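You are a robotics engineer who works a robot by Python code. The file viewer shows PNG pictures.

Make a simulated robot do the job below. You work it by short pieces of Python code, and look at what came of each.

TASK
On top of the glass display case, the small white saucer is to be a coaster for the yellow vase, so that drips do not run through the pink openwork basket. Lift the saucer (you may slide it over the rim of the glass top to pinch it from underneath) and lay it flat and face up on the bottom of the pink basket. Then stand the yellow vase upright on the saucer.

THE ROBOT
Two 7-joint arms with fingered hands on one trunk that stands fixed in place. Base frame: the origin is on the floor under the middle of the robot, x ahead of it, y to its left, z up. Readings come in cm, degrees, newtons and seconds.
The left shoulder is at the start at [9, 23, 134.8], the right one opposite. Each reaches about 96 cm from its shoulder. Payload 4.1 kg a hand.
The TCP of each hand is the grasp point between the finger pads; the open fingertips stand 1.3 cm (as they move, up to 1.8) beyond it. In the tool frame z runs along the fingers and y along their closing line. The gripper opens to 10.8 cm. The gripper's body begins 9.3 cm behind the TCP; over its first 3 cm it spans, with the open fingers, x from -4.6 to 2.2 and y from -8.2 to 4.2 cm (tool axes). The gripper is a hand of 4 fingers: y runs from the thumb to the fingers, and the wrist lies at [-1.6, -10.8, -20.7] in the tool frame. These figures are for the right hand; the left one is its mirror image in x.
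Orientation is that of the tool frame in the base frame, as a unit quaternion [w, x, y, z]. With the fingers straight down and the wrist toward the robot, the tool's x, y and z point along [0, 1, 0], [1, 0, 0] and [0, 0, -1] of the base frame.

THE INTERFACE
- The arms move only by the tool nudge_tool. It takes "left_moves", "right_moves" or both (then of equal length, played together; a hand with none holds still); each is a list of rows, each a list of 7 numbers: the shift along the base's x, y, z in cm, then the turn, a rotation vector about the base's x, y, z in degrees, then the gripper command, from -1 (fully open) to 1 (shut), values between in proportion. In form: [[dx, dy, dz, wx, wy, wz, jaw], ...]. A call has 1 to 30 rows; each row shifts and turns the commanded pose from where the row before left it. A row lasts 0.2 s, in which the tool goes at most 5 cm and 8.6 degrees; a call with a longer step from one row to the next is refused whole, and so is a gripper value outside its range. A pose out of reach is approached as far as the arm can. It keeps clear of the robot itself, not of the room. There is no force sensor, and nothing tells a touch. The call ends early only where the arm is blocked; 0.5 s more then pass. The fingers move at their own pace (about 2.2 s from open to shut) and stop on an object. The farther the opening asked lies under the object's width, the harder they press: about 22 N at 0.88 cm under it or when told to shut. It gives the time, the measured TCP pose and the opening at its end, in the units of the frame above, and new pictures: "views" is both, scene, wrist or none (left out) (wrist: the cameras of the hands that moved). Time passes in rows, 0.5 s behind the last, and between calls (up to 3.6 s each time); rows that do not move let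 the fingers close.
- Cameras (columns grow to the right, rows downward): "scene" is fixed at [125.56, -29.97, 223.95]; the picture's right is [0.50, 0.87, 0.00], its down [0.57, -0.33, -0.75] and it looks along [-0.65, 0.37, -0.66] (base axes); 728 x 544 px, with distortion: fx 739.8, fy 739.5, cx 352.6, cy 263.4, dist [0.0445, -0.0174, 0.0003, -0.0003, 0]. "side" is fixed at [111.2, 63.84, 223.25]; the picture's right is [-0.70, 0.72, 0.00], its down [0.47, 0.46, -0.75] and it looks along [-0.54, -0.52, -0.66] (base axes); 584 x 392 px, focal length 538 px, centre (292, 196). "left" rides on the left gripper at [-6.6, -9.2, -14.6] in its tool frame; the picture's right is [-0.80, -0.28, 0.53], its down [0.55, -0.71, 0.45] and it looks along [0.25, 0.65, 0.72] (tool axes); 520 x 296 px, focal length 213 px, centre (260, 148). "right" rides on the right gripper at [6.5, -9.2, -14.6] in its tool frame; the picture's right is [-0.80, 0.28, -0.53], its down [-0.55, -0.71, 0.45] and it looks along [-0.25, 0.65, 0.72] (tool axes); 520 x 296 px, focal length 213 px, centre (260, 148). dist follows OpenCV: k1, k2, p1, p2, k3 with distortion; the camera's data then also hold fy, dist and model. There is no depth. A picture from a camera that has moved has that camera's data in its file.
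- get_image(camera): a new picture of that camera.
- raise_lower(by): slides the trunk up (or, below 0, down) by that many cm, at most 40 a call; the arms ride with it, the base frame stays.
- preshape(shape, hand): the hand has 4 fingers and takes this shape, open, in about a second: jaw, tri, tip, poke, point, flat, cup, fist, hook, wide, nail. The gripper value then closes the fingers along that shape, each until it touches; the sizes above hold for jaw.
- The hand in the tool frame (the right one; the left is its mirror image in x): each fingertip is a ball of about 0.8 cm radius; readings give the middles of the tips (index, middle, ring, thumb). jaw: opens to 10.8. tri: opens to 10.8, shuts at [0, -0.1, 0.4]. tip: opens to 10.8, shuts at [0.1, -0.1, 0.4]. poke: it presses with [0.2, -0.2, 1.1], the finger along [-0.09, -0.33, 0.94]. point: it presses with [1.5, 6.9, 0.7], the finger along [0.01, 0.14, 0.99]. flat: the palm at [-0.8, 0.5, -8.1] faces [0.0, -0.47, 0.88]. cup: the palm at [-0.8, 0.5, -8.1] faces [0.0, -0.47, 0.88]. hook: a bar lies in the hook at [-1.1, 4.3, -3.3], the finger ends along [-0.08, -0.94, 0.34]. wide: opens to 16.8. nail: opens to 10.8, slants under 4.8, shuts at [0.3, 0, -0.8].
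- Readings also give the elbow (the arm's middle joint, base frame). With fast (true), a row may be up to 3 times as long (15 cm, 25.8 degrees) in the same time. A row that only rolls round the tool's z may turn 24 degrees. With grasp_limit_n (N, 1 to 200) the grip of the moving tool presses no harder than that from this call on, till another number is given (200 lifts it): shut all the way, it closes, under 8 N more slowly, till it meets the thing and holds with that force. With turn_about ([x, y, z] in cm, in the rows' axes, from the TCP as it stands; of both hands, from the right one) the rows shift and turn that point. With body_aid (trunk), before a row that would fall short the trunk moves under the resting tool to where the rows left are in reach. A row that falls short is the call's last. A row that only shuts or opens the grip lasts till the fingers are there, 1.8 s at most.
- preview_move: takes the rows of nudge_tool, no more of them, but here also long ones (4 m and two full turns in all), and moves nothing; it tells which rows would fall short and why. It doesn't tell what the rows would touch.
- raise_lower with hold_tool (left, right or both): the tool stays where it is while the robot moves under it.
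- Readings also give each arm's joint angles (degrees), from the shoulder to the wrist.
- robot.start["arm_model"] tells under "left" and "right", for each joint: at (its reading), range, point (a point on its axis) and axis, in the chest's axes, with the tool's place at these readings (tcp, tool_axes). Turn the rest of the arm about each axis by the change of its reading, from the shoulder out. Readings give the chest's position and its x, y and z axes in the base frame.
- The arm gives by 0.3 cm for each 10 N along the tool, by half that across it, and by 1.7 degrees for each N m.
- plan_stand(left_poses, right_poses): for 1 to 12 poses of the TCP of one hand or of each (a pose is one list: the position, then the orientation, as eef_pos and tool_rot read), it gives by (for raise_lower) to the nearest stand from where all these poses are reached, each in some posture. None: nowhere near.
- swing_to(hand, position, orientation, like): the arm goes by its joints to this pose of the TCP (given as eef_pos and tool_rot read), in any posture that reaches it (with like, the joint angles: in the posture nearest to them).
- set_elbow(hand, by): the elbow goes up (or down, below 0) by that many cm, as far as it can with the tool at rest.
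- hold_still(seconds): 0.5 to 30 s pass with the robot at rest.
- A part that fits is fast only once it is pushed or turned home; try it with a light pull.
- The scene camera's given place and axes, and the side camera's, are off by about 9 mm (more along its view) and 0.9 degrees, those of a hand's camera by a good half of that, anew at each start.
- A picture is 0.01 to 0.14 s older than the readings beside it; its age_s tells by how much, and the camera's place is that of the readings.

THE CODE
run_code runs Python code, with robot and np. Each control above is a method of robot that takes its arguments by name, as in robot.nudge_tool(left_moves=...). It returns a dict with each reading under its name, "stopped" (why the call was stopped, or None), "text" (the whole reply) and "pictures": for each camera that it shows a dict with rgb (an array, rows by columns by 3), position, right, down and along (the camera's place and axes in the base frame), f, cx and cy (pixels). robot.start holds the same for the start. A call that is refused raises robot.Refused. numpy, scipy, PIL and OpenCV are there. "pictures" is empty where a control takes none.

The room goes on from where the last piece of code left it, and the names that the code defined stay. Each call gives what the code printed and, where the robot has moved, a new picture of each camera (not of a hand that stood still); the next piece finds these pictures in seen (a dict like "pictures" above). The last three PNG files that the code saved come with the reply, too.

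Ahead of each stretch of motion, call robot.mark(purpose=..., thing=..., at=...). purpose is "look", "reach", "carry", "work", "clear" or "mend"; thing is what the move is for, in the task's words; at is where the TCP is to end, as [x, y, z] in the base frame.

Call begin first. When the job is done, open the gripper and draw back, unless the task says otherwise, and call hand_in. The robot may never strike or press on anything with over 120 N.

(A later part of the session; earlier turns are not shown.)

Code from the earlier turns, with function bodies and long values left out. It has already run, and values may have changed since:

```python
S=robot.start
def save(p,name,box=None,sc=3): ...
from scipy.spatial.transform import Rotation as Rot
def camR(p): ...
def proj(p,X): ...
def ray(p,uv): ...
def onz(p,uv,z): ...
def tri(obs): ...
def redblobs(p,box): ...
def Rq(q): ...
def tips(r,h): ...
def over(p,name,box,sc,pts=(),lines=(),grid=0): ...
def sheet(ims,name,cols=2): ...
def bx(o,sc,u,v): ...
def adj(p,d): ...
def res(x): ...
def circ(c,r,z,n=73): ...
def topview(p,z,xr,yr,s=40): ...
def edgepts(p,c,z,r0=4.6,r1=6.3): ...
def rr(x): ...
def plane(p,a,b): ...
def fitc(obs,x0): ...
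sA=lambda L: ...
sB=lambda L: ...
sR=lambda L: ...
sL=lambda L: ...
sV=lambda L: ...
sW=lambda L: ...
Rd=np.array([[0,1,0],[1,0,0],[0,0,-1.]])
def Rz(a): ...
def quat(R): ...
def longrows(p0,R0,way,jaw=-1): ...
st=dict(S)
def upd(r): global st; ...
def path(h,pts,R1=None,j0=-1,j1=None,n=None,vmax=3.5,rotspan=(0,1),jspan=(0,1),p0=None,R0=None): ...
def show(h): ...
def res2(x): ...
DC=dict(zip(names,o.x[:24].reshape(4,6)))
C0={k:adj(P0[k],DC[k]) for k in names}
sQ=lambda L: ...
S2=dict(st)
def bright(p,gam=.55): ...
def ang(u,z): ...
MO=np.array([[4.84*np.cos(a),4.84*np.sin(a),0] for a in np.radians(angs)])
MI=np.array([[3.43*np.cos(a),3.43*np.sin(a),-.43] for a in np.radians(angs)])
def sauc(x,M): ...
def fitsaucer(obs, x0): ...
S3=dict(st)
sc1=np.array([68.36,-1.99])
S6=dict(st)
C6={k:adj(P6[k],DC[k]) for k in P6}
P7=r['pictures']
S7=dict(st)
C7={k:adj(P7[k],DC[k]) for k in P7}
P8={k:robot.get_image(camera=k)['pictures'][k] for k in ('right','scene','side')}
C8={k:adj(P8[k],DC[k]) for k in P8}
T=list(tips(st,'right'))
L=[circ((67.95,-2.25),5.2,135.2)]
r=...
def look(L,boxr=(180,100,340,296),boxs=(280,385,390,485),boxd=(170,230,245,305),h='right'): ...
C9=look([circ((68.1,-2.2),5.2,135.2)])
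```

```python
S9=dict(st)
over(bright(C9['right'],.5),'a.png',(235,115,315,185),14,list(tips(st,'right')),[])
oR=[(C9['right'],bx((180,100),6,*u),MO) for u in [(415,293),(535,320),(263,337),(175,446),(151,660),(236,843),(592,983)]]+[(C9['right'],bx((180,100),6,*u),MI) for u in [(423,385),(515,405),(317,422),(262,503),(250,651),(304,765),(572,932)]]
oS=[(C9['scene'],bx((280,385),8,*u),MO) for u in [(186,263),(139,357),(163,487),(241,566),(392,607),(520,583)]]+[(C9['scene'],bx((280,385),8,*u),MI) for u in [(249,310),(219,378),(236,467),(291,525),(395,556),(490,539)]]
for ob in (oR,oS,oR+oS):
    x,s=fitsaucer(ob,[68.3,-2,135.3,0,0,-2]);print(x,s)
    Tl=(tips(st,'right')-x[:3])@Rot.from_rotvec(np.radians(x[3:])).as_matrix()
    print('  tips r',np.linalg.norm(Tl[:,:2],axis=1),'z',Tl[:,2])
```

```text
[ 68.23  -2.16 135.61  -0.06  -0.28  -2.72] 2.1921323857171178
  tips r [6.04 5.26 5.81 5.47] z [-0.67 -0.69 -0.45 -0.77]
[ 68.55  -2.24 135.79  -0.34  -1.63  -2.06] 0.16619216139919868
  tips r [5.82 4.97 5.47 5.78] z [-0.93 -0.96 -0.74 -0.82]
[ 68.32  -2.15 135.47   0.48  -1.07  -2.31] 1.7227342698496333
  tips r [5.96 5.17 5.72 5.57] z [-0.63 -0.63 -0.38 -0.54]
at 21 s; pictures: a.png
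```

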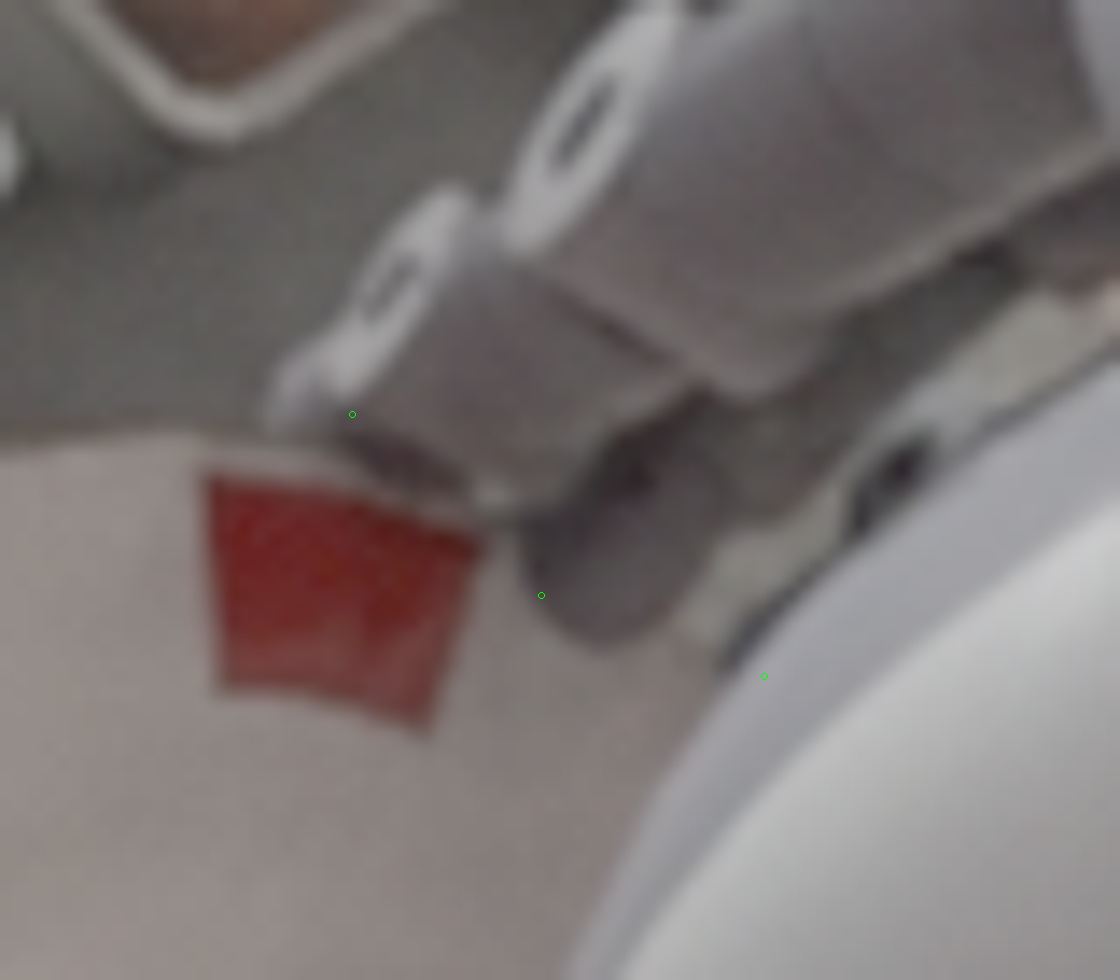

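```python
robot.mark(purpose='carry',thing='small white saucer',at=[45.4,8.9,135.7])
r=upd(robot.nudge_tool(right_moves=[[0,0,dz,0,0,0,1] for dz in (0.15,0.3,0.45,0.4,0.2)]));show('right')
C10=look([circ((68.32,-2.15),5.2,136.9)],boxs=(280,378,390,478),boxd=(170,225,245,300))
```

```text
right t 22.8 pos [68.15, -1.1, 136.47] rot [-0.029, 0.574, 0.818, 0.029] open 9.31 stopped None
 tips tool [[0.78, 4.86, 0.62], [-0.92, 4.16, 0.46], [-2.69, 4.6, -0.08], [-0.43, -4.28, 0.6]]
 tips base [[72.45, 1.33, 135.98], [72.37, -0.51, 136.0], [73.39, -2.07, 136.4], [64.26, -2.91, 135.78]]
 joints [116.0, 51.2, -87.6, 100.6, 90.7, -60.2, 60.8] elbow [38.75, -36.56, 154.6] chest [0.5, 0.16, 131.91]
at 23 s; pictures: scene, right, side, a.png, b.png
```

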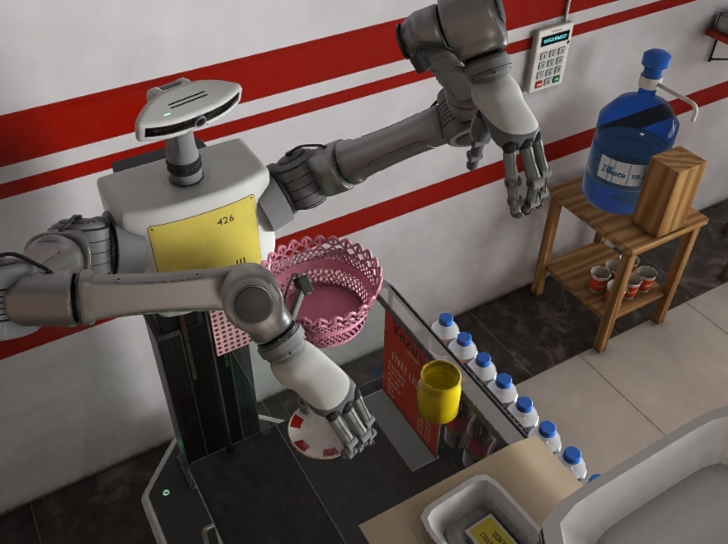

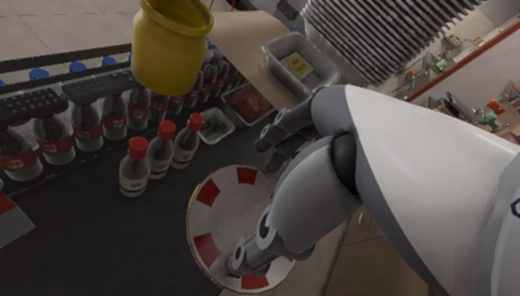

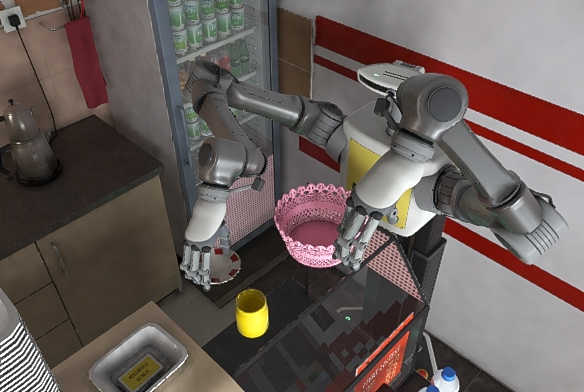

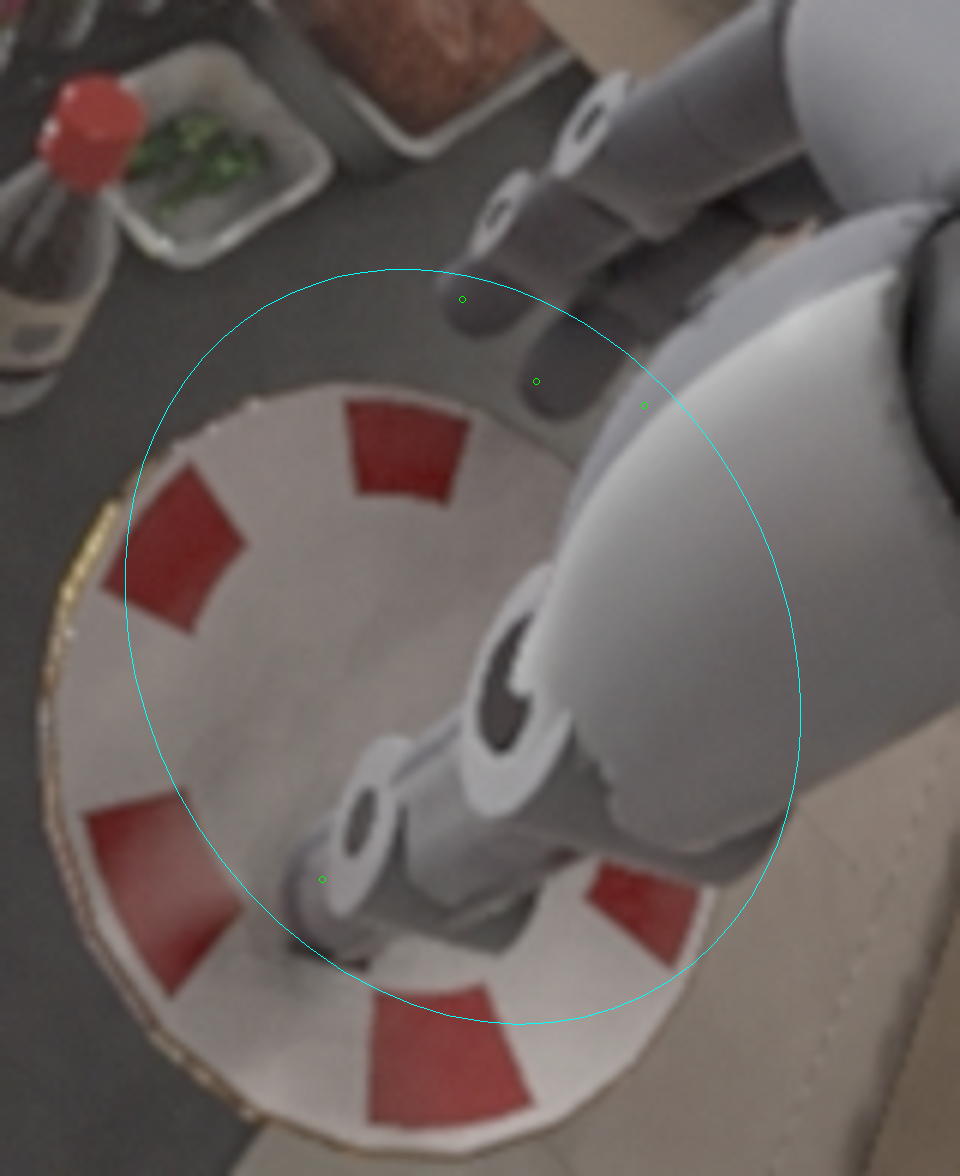

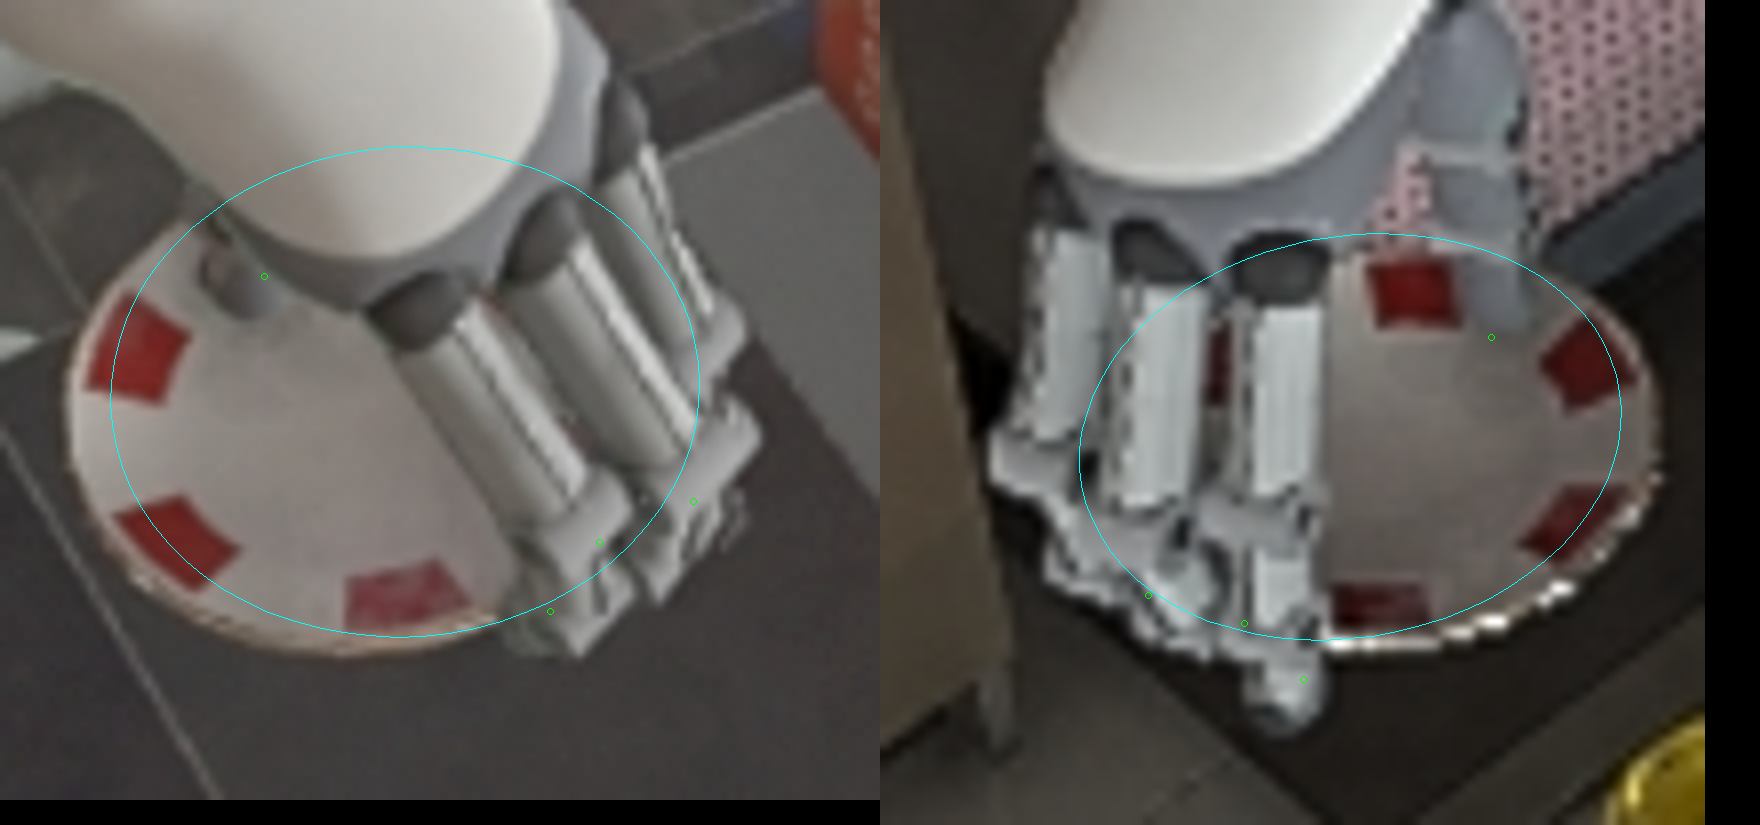

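```python
S10=dict(st)
P11={k:robot.get_image(camera=k)['pictures'][k] for k in ('right','scene','side')}
C11={k:adj(P11[k],DC[k]) for k in P11}
print([ (k,P11[k]['position'],C10[k]['position']) for k in ('right',)])
print(C10['right']['position'],C11['right']['position'],C9['right']['position'])
L=[circ((67.3,-2.3),5.2,135.2)]
over(bright(C11['right'],.7),'a.png',(170,100,340,296),6,[],L)
sheet([over(bright(C11['scene'],.7),None,(275,378,385,478),8,[],L),over(C11['side'],None,(172,225,247,300),11,[],L)],'b.png')
oR=[(C10['right'],bx((180,100),6,*u),MO) for u in [(344,400),(472,421),(189,461),(102,586),(84,819),(171,999),(366,1121),(536,1104),(673,965)]]+[(C10['right'],bx((180,100),6,*u),MI) for u in [(355,494),(448,506),(247,543),(192,634),(186,789),(373,991),(486,985),(584,899)]]
oS=[(C10['scene'],bx((280,378),8,*u),MO) for u in [(131,294),(86,389),(115,517),(194,592),(345,629),(472,604)]]+[(C10['scene'],bx((280,378),8,*u),MI) for u in [(191,338),(163,405),(184,494),(241,550),(346,577),(440,558)]]
for ob in (oR,oS,oR+oS):
    x,s=fitsaucer(ob,[67.3,-2.3,135.3,0,0,-2]);print(x,s)
```

```text
[('right', array([ 57.54,   0.63, 151.69]), array([ 57.97,   0.21, 151.69]))]
[ 57.97   0.21 151.69] [ 57.95   0.21 151.73] [ 57.91   0.16 150.27]
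[ 67.04  -2.67 135.48   0.15  -0.04   0.02] 0.2720785595168544
[ 67.1   -2.6  135.24  -0.47  -0.75   0.06] 0.21382244404663403
[ 67.1   -2.68 135.37   0.41  -0.57   0.28] 0.35498534995530634
at 25 s; pictures: a.png, b.png
```

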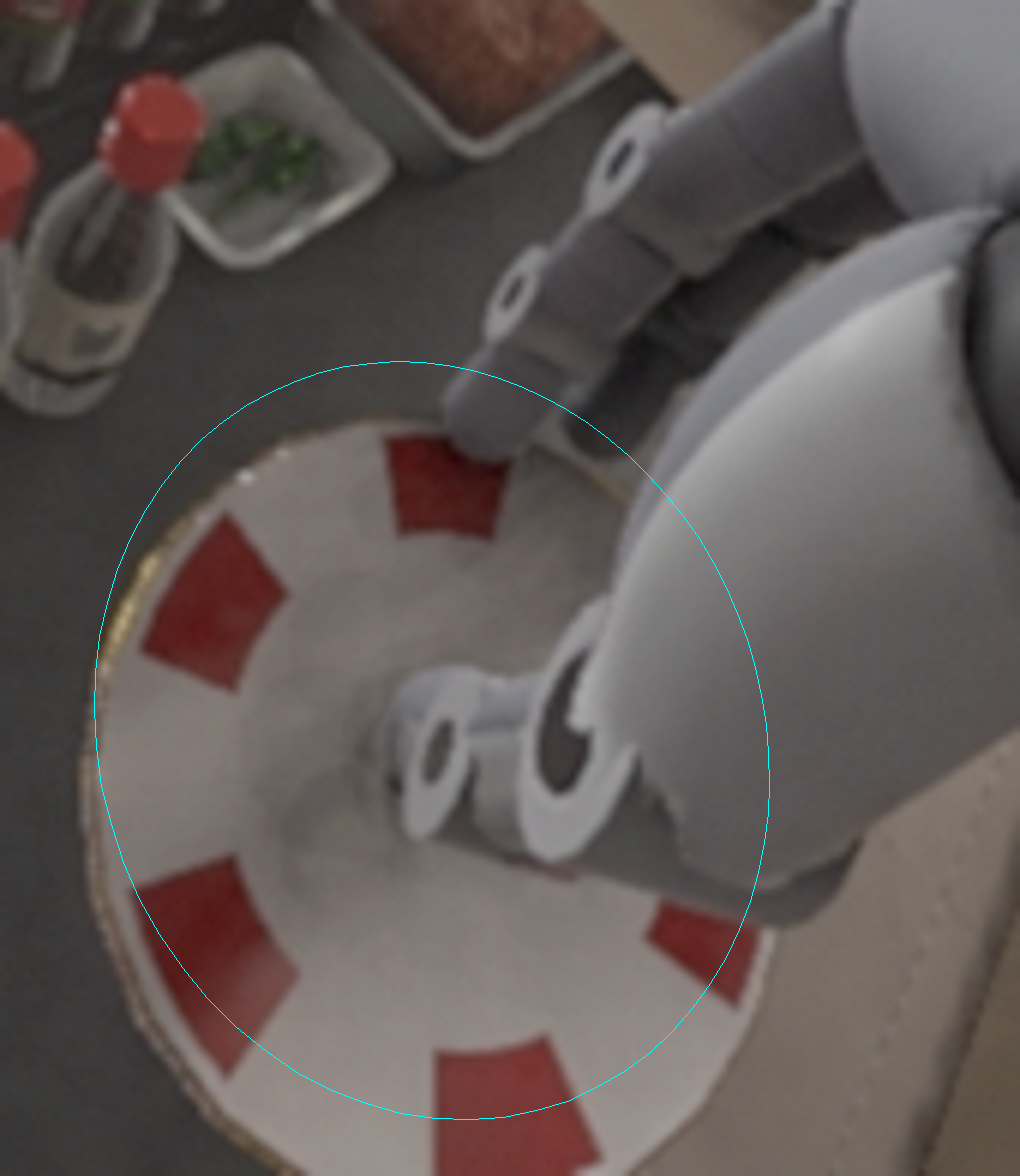

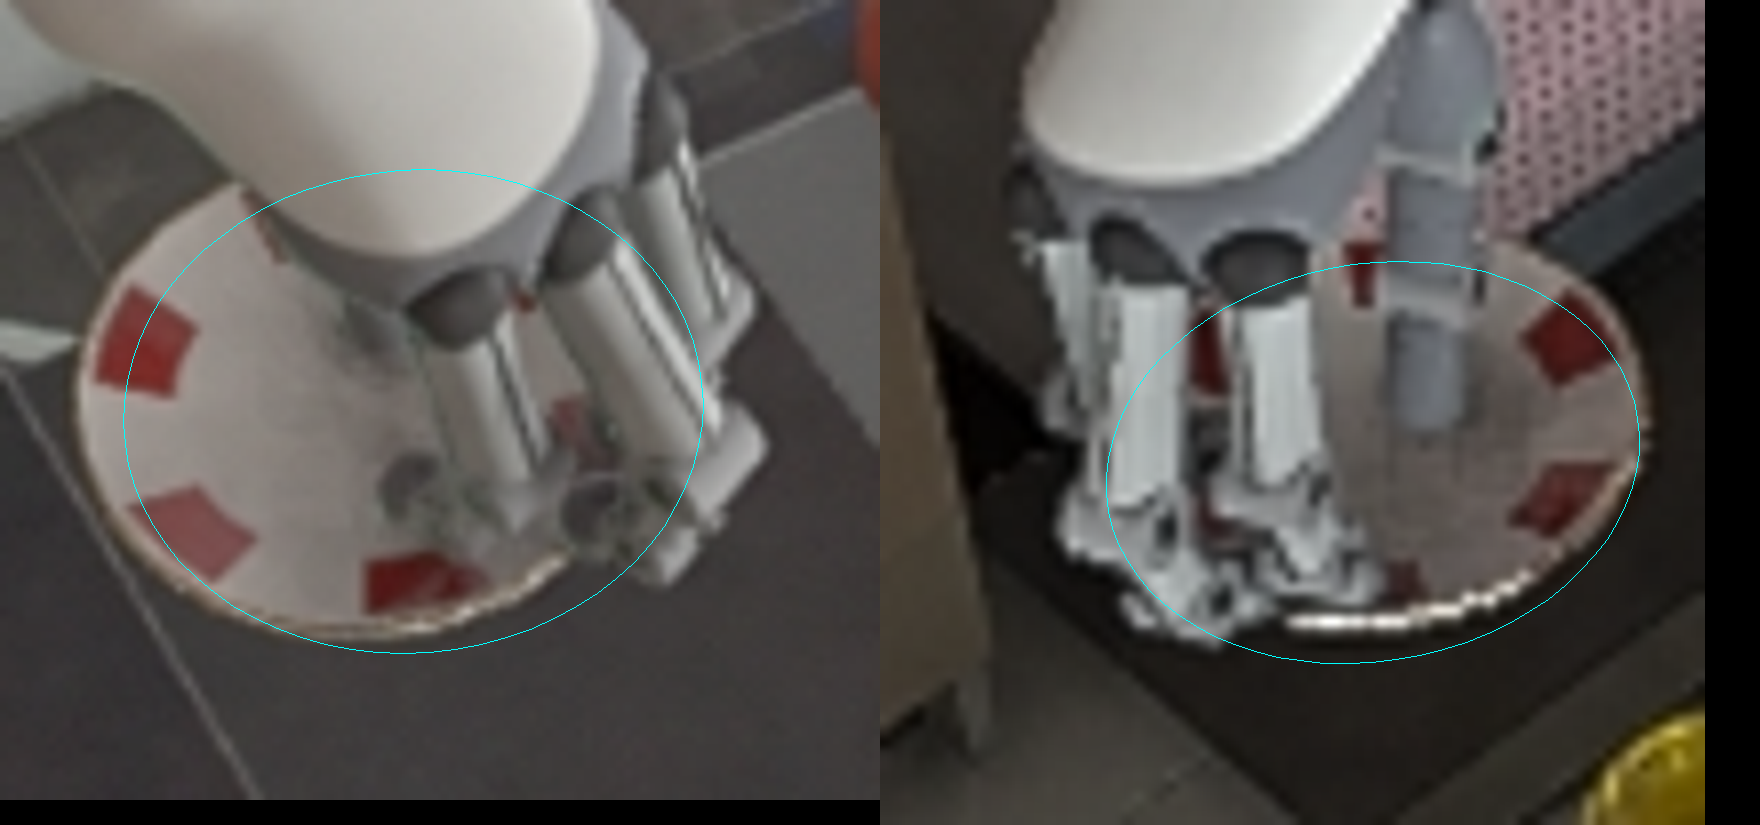

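```python
def totool(Sx,X,h='right'): return (np.array(X)-Sx[h+'_eef_pos'])@Rq(Sx[h+'_tool_rot'])
def rayplane_tool(Sx,p,uv,xval,h='right'):
    o=totool(Sx,p['position'],h); d=ray(p,uv)@Rq(Sx[h+'_tool_rot']); return o+d*(xval-o[0])/d[0]
# start pose, jaw open 10.8: discs on the +x side seen by side camera and hand camera
def t2(uvs,uvr):
    X,e=tri([(C0['side'],uvs),(C0['right'],uvr)]); return totool(S,X),e
print('thumb DIP',t2(bx((165,75),10,628,875-768),bx((210,200),8,1003-780,457)))
print('thumb PIP',t2(bx((155,40),7,487,945-700),bx((210,200),8,1210-780,205)))
print('index DIP',t2(bx((165,75),10,252,1123-768),bx((200,80),4,260,202)))
print('index PIP',t2(bx((165,75),10,276,999-768),bx((200,80),4,314,160)))
for xv in (-0.1,0.1): print('middle DIP',rayplane_tool(S,C0['side'],bx((165,75),10,141,1114-768),xv),'PIP',rayplane_tool(S,C0['side'],bx((165,75),10,126,978-768),xv))
print(S['right_fingertips'])
for nm,Sx,p,dip,pip in (('S9',S9,C9['right'],(347,915),(503,745)),('S7',S7,C7['right'],(343,962),(503,772)),('S6',S6,C6['right'],(340,1045),(503,815))):
    print(nm,Sx['right_fingertips'][3],[rayplane_tool(Sx,p,bx((180,100),6,*dip),xv) for xv in (0.2,0.5,0.8)],[rayplane_tool(Sx,p,bx((180,100),6,*pip),xv) for xv in (0.5,1,1.5)])
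def FK(Sx,h='right',q=None):
    m=S['arm_model'][h]; q=np.array(Sx[h+'_joint angles'] if q is None else q)-m['at']; p=np.array(m['tcp']);R=np.array(m['tool_axes']).T
    for i in range(6,-1,-1):
        Ri=Rot.from_rotvec(np.radians(q[i])*np.array(m['axis'][i])).as_matrix(); p=Ri@(p-m['point'][i])+m['point'][i];R=Ri@R
    A=np.array(Sx['chest axes']).T
    return A@p+Sx['chest position'],A@R
for Sx in (S2,S3,S6,S7,S9,S10): print(FK(Sx)[0],Sx['right_eef_pos'],FK(Sx)[0]-Sx['right_eef_pos'])
```

```text
thumb DIP (array([ 0.56, -5.45, -2.03]), [array([0.1, 0.1]), array([ 0.5, -0.1])])
thumb PIP (array([ 1.16, -4.41, -5.19]), [array([0.2, 0.1]), array([ 0.9, -0.2])])
index DIP (array([ 1.77,  5.57, -1.3 ]), [array([0.3, 0.2]), array([ 0.7, -0.1])])
index PIP (array([ 1.92,  4.72, -3.9 ]), [array([0.1, 0.1]), array([ 0.5, -0.1])])
middle DIP [-0.1   7.01 -1.4 ] PIP [-0.1   6.84 -4.48]
middle DIP [ 0.1   7.13 -1.54] PIP [ 0.1   6.97 -4.61]
[[0.9, 6.12, 0.36], [-1.01, 6.3, 0.39], [-2.82, 6.15, -0.05], [-0.74, -6.02, 0.16]]
S9 [-0.68, -5.78, 0.34] [array([ 0.2 , -5.16, -1.55]), array([ 0.5 , -5.35, -2.24]), array([ 0.8 , -5.55, -2.92])] [array([ 0.5 , -4.01, -4.36]), array([ 1.  , -4.46, -5.31]), array([ 1.5 , -4.9 , -6.25])]
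S7 [-0.79, -6.19, 0.26] [array([ 0.2 , -5.59, -1.65]), array([ 0.5 , -5.75, -2.31]), array([ 0.8 , -5.92, -2.97])] [array([ 0.5 , -4.21, -4.34]), array([ 1.  , -4.63, -5.27]), array([ 1.5 , -5.05, -6.19])]
S6 [-0.8, -6.42, 0.06] [array([ 0.2 , -6.37, -2.56]), array([ 0.5 , -6.5 , -3.19]), array([ 0.8 , -6.63, -3.83])] [array([ 0.5 , -4.73, -4.87]), array([ 1.  , -5.11, -5.77]), array([ 1.5 , -5.49, -6.68])]
[ 68.16  -1.27 135.71] [68.64, -1.37, 135.39] [-0.48  0.1   0.32]
[ 68.01  -1.13 137.7 ] [68.61, -1.19, 137.37] [-0.6   0.06  0.33]
[ 67.57  -1.26 135.28] [68.02, -1.27, 135.04] [-0.45  0.01  0.24]
[ 67.65  -1.24 135.4 ] [68.22, -1.24, 135.11] [-0.57 -0.    0.29]
[ 67.59  -1.28 135.51] [68.22, -1.23, 135.33] [-0.63 -0.05  0.18]
[ 67.62  -1.13 136.84] [68.15, -1.1, 136.47] [-0.53 -0.03  0.37]
at 25 s; pictures: none, as the robot has not moved
```

```python
P12={k:robot.get_image(camera=k)['pictures'][k] for k in ('right','scene','side')}
C12={k:adj(P12[k],DC[k]) for k in P12}
L=[circ((66.5,-2.95),5.2,135.2),np.array([[55,-8.1,134.1],[80,-8.1,134.1]])]
over(bright(C12['right'],.7),'a.png',(170,100,340,296),6,[],L)
sheet([over(bright(C12['scene'],.7),None,(265,378,375,478),8,[],L),over(C12['side'],None,(172,225,247,300),11,[],L)],'b.png')
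save(bright(C12['scene'],.5),'c.png',(130,280,400,544),4)
```

```text
at 28 s; pictures: a.png, b.png, c.png
```

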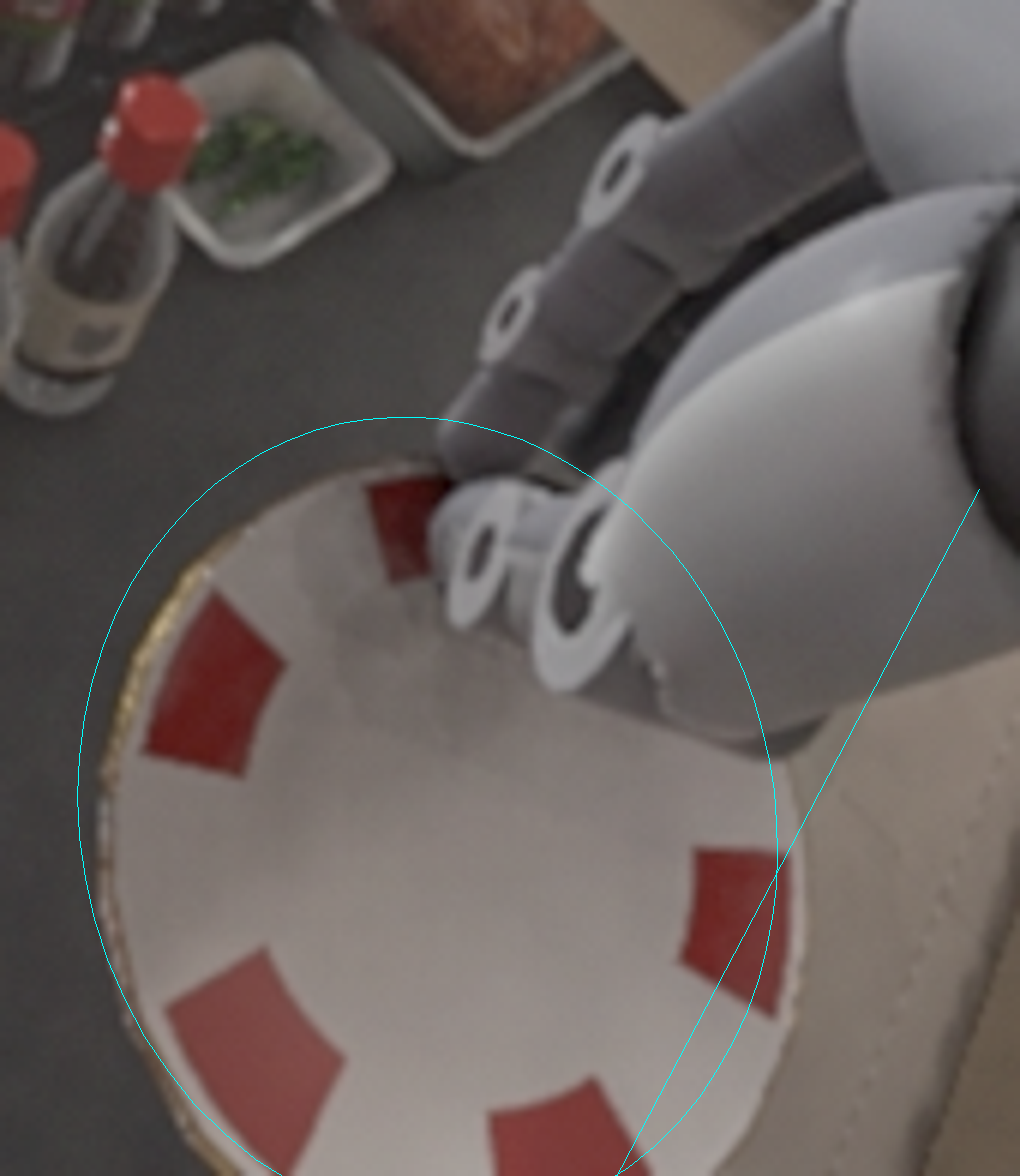

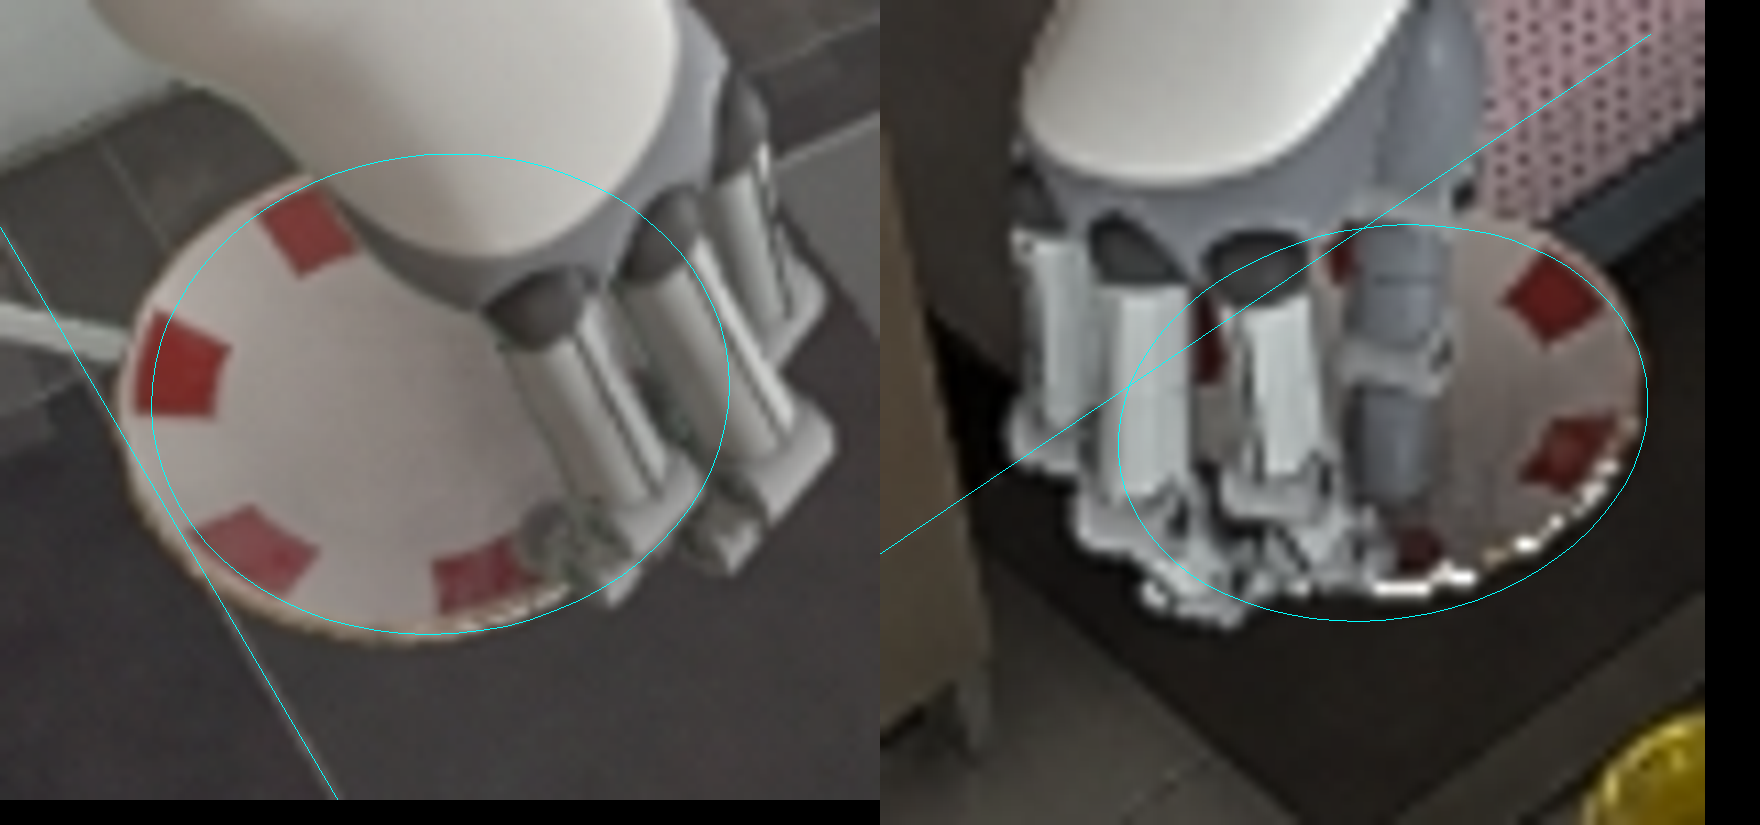

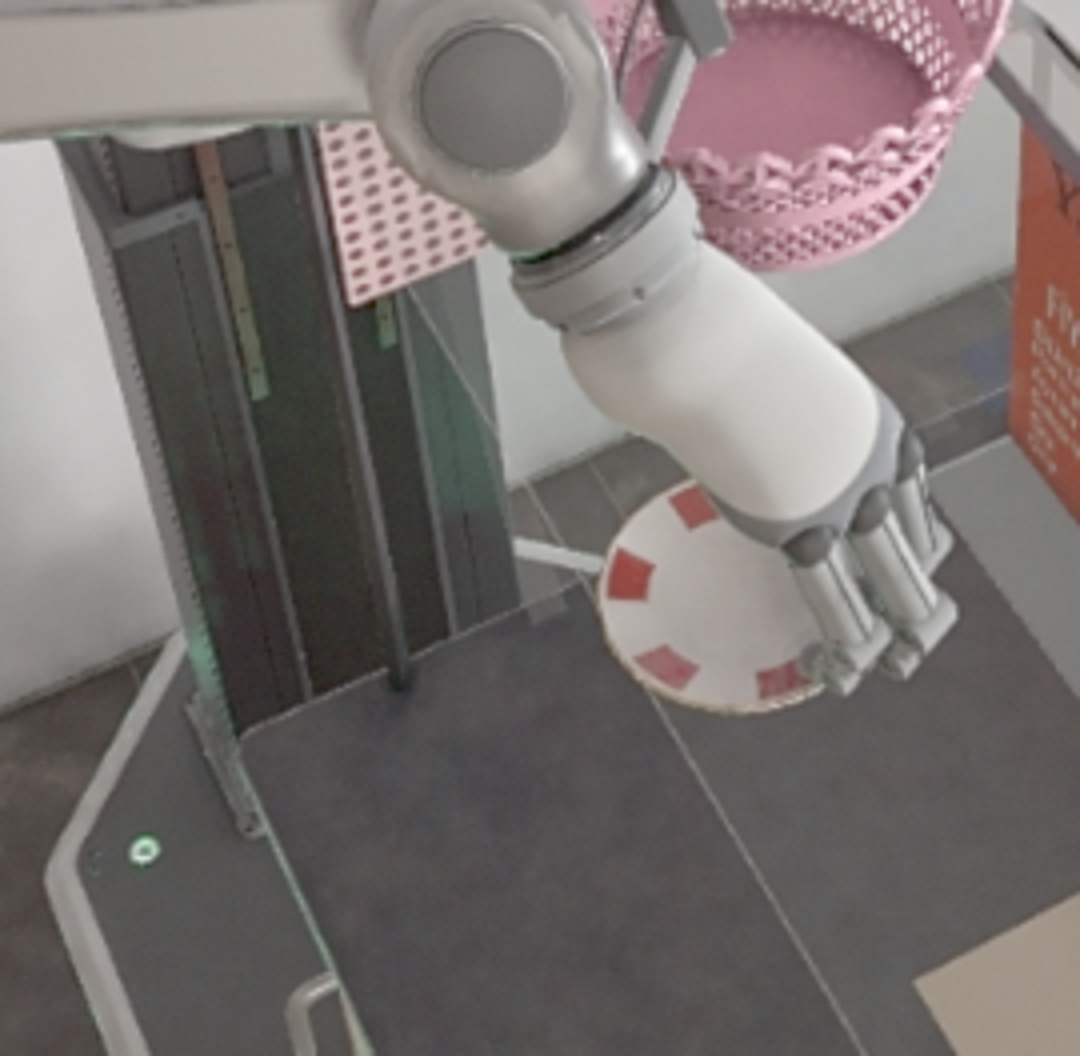

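```python
oR=[(C12['right'],bx((170,100),6,*u),MO) for u in [(365,487),(214,589),(141,752),(163,1007),(776,1019),(790,852)]]+[(C12['right'],bx((170,100),6,*u),MI) for u in [(391,585),(288,663),(244,779),(265,945),(347,1060),(488,1114),(595,1077),(680,961),(695,848)]]
oS=[(C12['scene'],bx((265,378),8,*u),MO) for u in [(259,208),(158,309),(136,413),(194,536),(289,598),(440,614)]]+[(C12['scene'],bx((265,378),8,*u),MI) for u in [(302,277),(358,249),(231,346),(214,417),(251,505),(320,551),(431,565)]]
for ob in (oR,oS,oR+oS):
    x,s=fitsaucer(ob,[66.3,-3.5,135.3,0,0,8]);print(x,s)
def Rgrip(yaw,tilt,roll): return Rz(yaw)@Rd@Rot.from_euler('x',-tilt,degrees=True).as_matrix()@Rot.from_euler('y',roll,degrees=True).as_matrix()
pts=dict(idx=[0.88,6.05,.42],mid=[-1,6.1,.42],ring=[-2.8,6.1,-0.03],th=[-.74,-5.95,.2],thD=[-.6,-5.4,-2.0],thP=[-.2,-4.4,-5.2],midD=[-1,6.9,-1.45],midP=[-1,6.8,-4.5],wrist=[-1.6,-10.8,-20.7],cam=[6.5,-9.2,-14.6])
for tilt,roll in ((12,11),(13,12),(10,8)):
    R=Rgrip(90,tilt,roll); print(tilt,roll,{k:(R@np.array(v)).round(2).tolist() for k,v in pts.items()})
p0=np.array([68.1,-1.1,136.75]);R0=Rq(st['right_tool_rot'])
for yaw in (75,90):
    Rn=Rgrip(yaw,12,11)
    w=[((67.5,-2,141),Rgrip(40,4,6)),((65,-3.5,140),Rn),((65,-3.5,134),Rn),((65,-3.5,148),Rn),((45,8,148),Rgrip(70,2,11)),((45,8,135.6),Rgrip(70,2,11))]
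    print(yaw,robot.preview_move(right_moves=longrows(p0,R0,w))['text'])
```

```text
[ 66.19  -3.63 135.47  -0.32   0.31   9.38] 0.17083931093185487
[ 64.83  -2.97 133.13  -0.92   3.31  10.6 ] 0.5183498441522828
[ 66.25  -3.63 135.36  -0.31   0.     9.57] 0.5295755005776072
12 11 {'idx': [-0.94, 5.97, 1.02], 'mid': [0.9, 6.09, 0.68], 'ring': [2.75, 6.07, 0.77], 'th': [0.69, -5.75, -1.57], 'thD': [0.97, -5.67, 0.69], 'thP': [1.19, -5.36, 4.04], 'midD': [1.26, 6.49, 2.64], 'midP': [1.84, 5.77, 5.55], 'wrist': [5.52, -14.73, 17.33], 'cam': [-3.59, -12.24, 13.32]}
13 12 {'idx': [-0.95, 5.95, 1.14], 'mid': [0.89, 6.08, 0.77], 'ring': [2.75, 6.07, 0.83], 'th': [0.68, -5.72, -1.68], 'thD': [1.0, -5.67, 0.57], 'thP': [1.28, -5.42, 3.93], 'midD': [1.28, 6.45, 2.73], 'midP': [1.91, 5.68, 5.62], 'wrist': [5.87, -15.0, 16.98], 'cam': [-3.32, -12.48, 13.16]}
10 8 {'idx': [-0.93, 6.01, 0.76], 'mid': [0.93, 6.1, 0.51], 'ring': [2.78, 6.07, 0.7], 'th': [0.7, -5.81, -1.33], 'thD': [0.87, -5.65, 0.93], 'thP': [0.92, -5.22, 4.28], 'midD': [1.19, 6.57, 2.48], 'midP': [1.62, 5.95, 5.43], 'wrist': [4.47, -14.16, 18.09], 'cam': [-4.4, -11.73, 13.53]}
75 every row is in reach
right fingertips at the last pose, as now bent (base frame): [[44.7, 9.6, 135.5], [46.5, 9.3, 135.0], [48.0, 8.5, 135.1], [44.8, 8.1, 135.5]]
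90 every row is in reach
right fingertips at the last pose, as now bent (base frame): [[44.7, 9.6, 135.5], [46.5, 9.4, 135.0], [48.0, 8.5, 135.1], [44.8, 8.1, 135.5]]
at 30 s; pictures: scene, right, side
```

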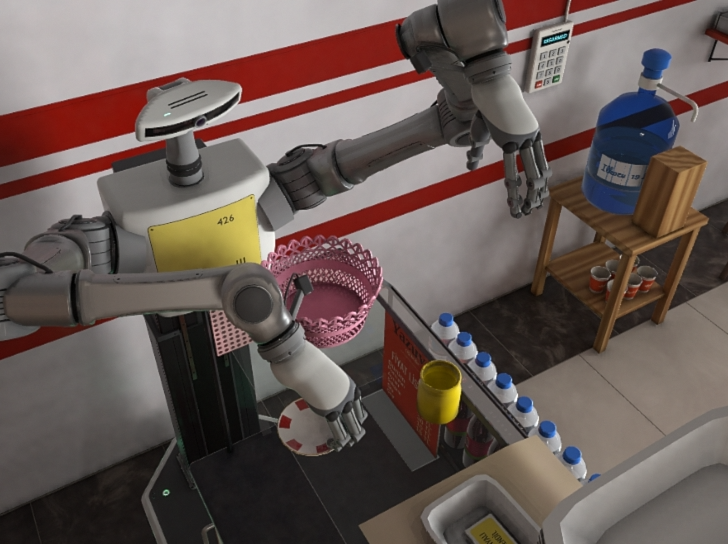

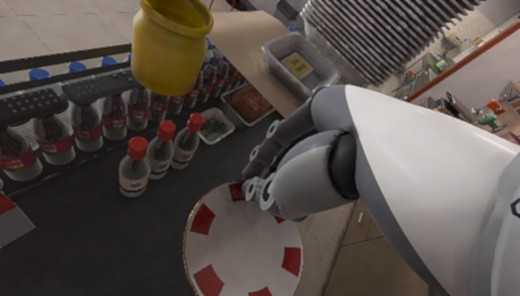

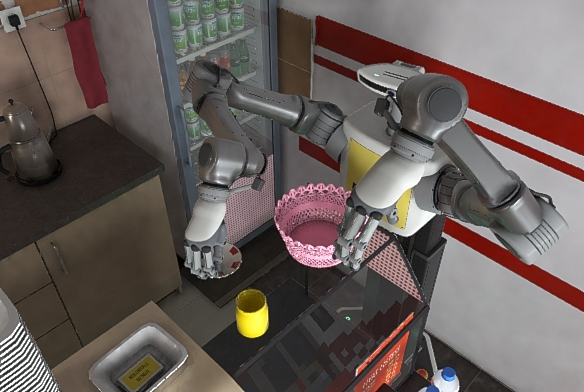

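```python
YAW=85
Rn=Rgrip(YAW,12,11)
off=Rz(YAW-90)@np.array([1.4,0.26,0])
sc2=np.array([66.0,-3.8])
hov=np.r_[sc2,139.0]-off
robot.mark(purpose='mend',thing='small white saucer',at=[float(hov[0]),float(hov[1]),134.2])
p0=np.array([68.08,-1.13,136.72]);R0=Rq(st['right_tool_rot'])
rows=path('right',[p0+[-0.1,-0.1,1.6],(p0+hov)/2+[0,0,1.6],hov],Rn,j0=1,j1=-0.39,n=16,rotspan=(0.08,1),jspan=(0.02,.35),p0=p0,R0=R0)
print(np.array(rows).round(2))
r=upd(robot.nudge_tool(right_moves=rows,views='both'));show('right')
print(hov,np.degrees(Rot.from_matrix(Rn.T@Rq(st['right_tool_rot'])).as_rotvec()))
C13=look([circ(sc2,5.2,135.2),np.array([[58,-8.1,134.1],[75,-8.1,134.1]])],boxr=(150,100,340,296),boxs=(255,370,375,480),boxd=(170,215,250,295))
```

```text
[[-0.   -0.    0.08  0.   -0.    0.    1.  ]
 [-0.   -0.    0.24  0.   -0.    0.    0.9 ]
 [-0.01 -0.01  0.35  0.18 -0.03  0.88  0.7 ]
 [-0.03 -0.03  0.42  0.94 -0.13  4.56  0.43]
 [-0.04 -0.04  0.41  1.11 -0.16  5.39  0.11]
 [-0.12 -0.1   0.36  1.24 -0.17  6.02 -0.25]
 [-0.34 -0.27  0.37  1.32 -0.19  6.44 -0.39]
 [-0.49 -0.38  0.31  1.36 -0.19  6.65 -0.39]
 [-0.51 -0.4   0.18  1.36 -0.19  6.65 -0.39]
 [-0.43 -0.34  0.02  1.32 -0.19  6.44 -0.39]
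 [-0.4  -0.32 -0.03  1.24 -0.17  6.02 -0.39]
 [-0.36 -0.29 -0.07  1.11 -0.16  5.39 -0.39]
 [-0.31 -0.25 -0.11  0.94 -0.13  4.56 -0.39]
 [-0.24 -0.2  -0.12  0.72 -0.1   3.52 -0.39]
 [-0.16 -0.13 -0.09  0.46 -0.07  2.26 -0.39]
 [-0.06 -0.05 -0.04  0.16 -0.02  0.8  -0.39]]
right t 33.3 pos [64.78, -4.09, 139.09] rot [-0.091, 0.032, 0.989, 0.108] open 11.67 stopped None
 tips tool [[0.89, 6.66, 0.2], [-0.87, 6.54, 0.2], [-2.81, 6.7, -0.24], [-0.76, -6.47, -0.06]]
 tips base [[64.42, 2.48, 140.45], [66.14, 2.29, 140.1], [68.14, 2.26, 140.19], [65.0, -10.44, 137.66]]
 joints [97.1, 49.1, -55.4, 76.3, 133.4, -77.5, -26.3] elbow [42.28, -38.55, 145.08] chest [0.49, 0.03, 131.7]
[ 64.58  -3.94 139.  ] [ 0.02  0.05 -0.13]
at 33 s; pictures: scene, right, side, a.png, b.png
```

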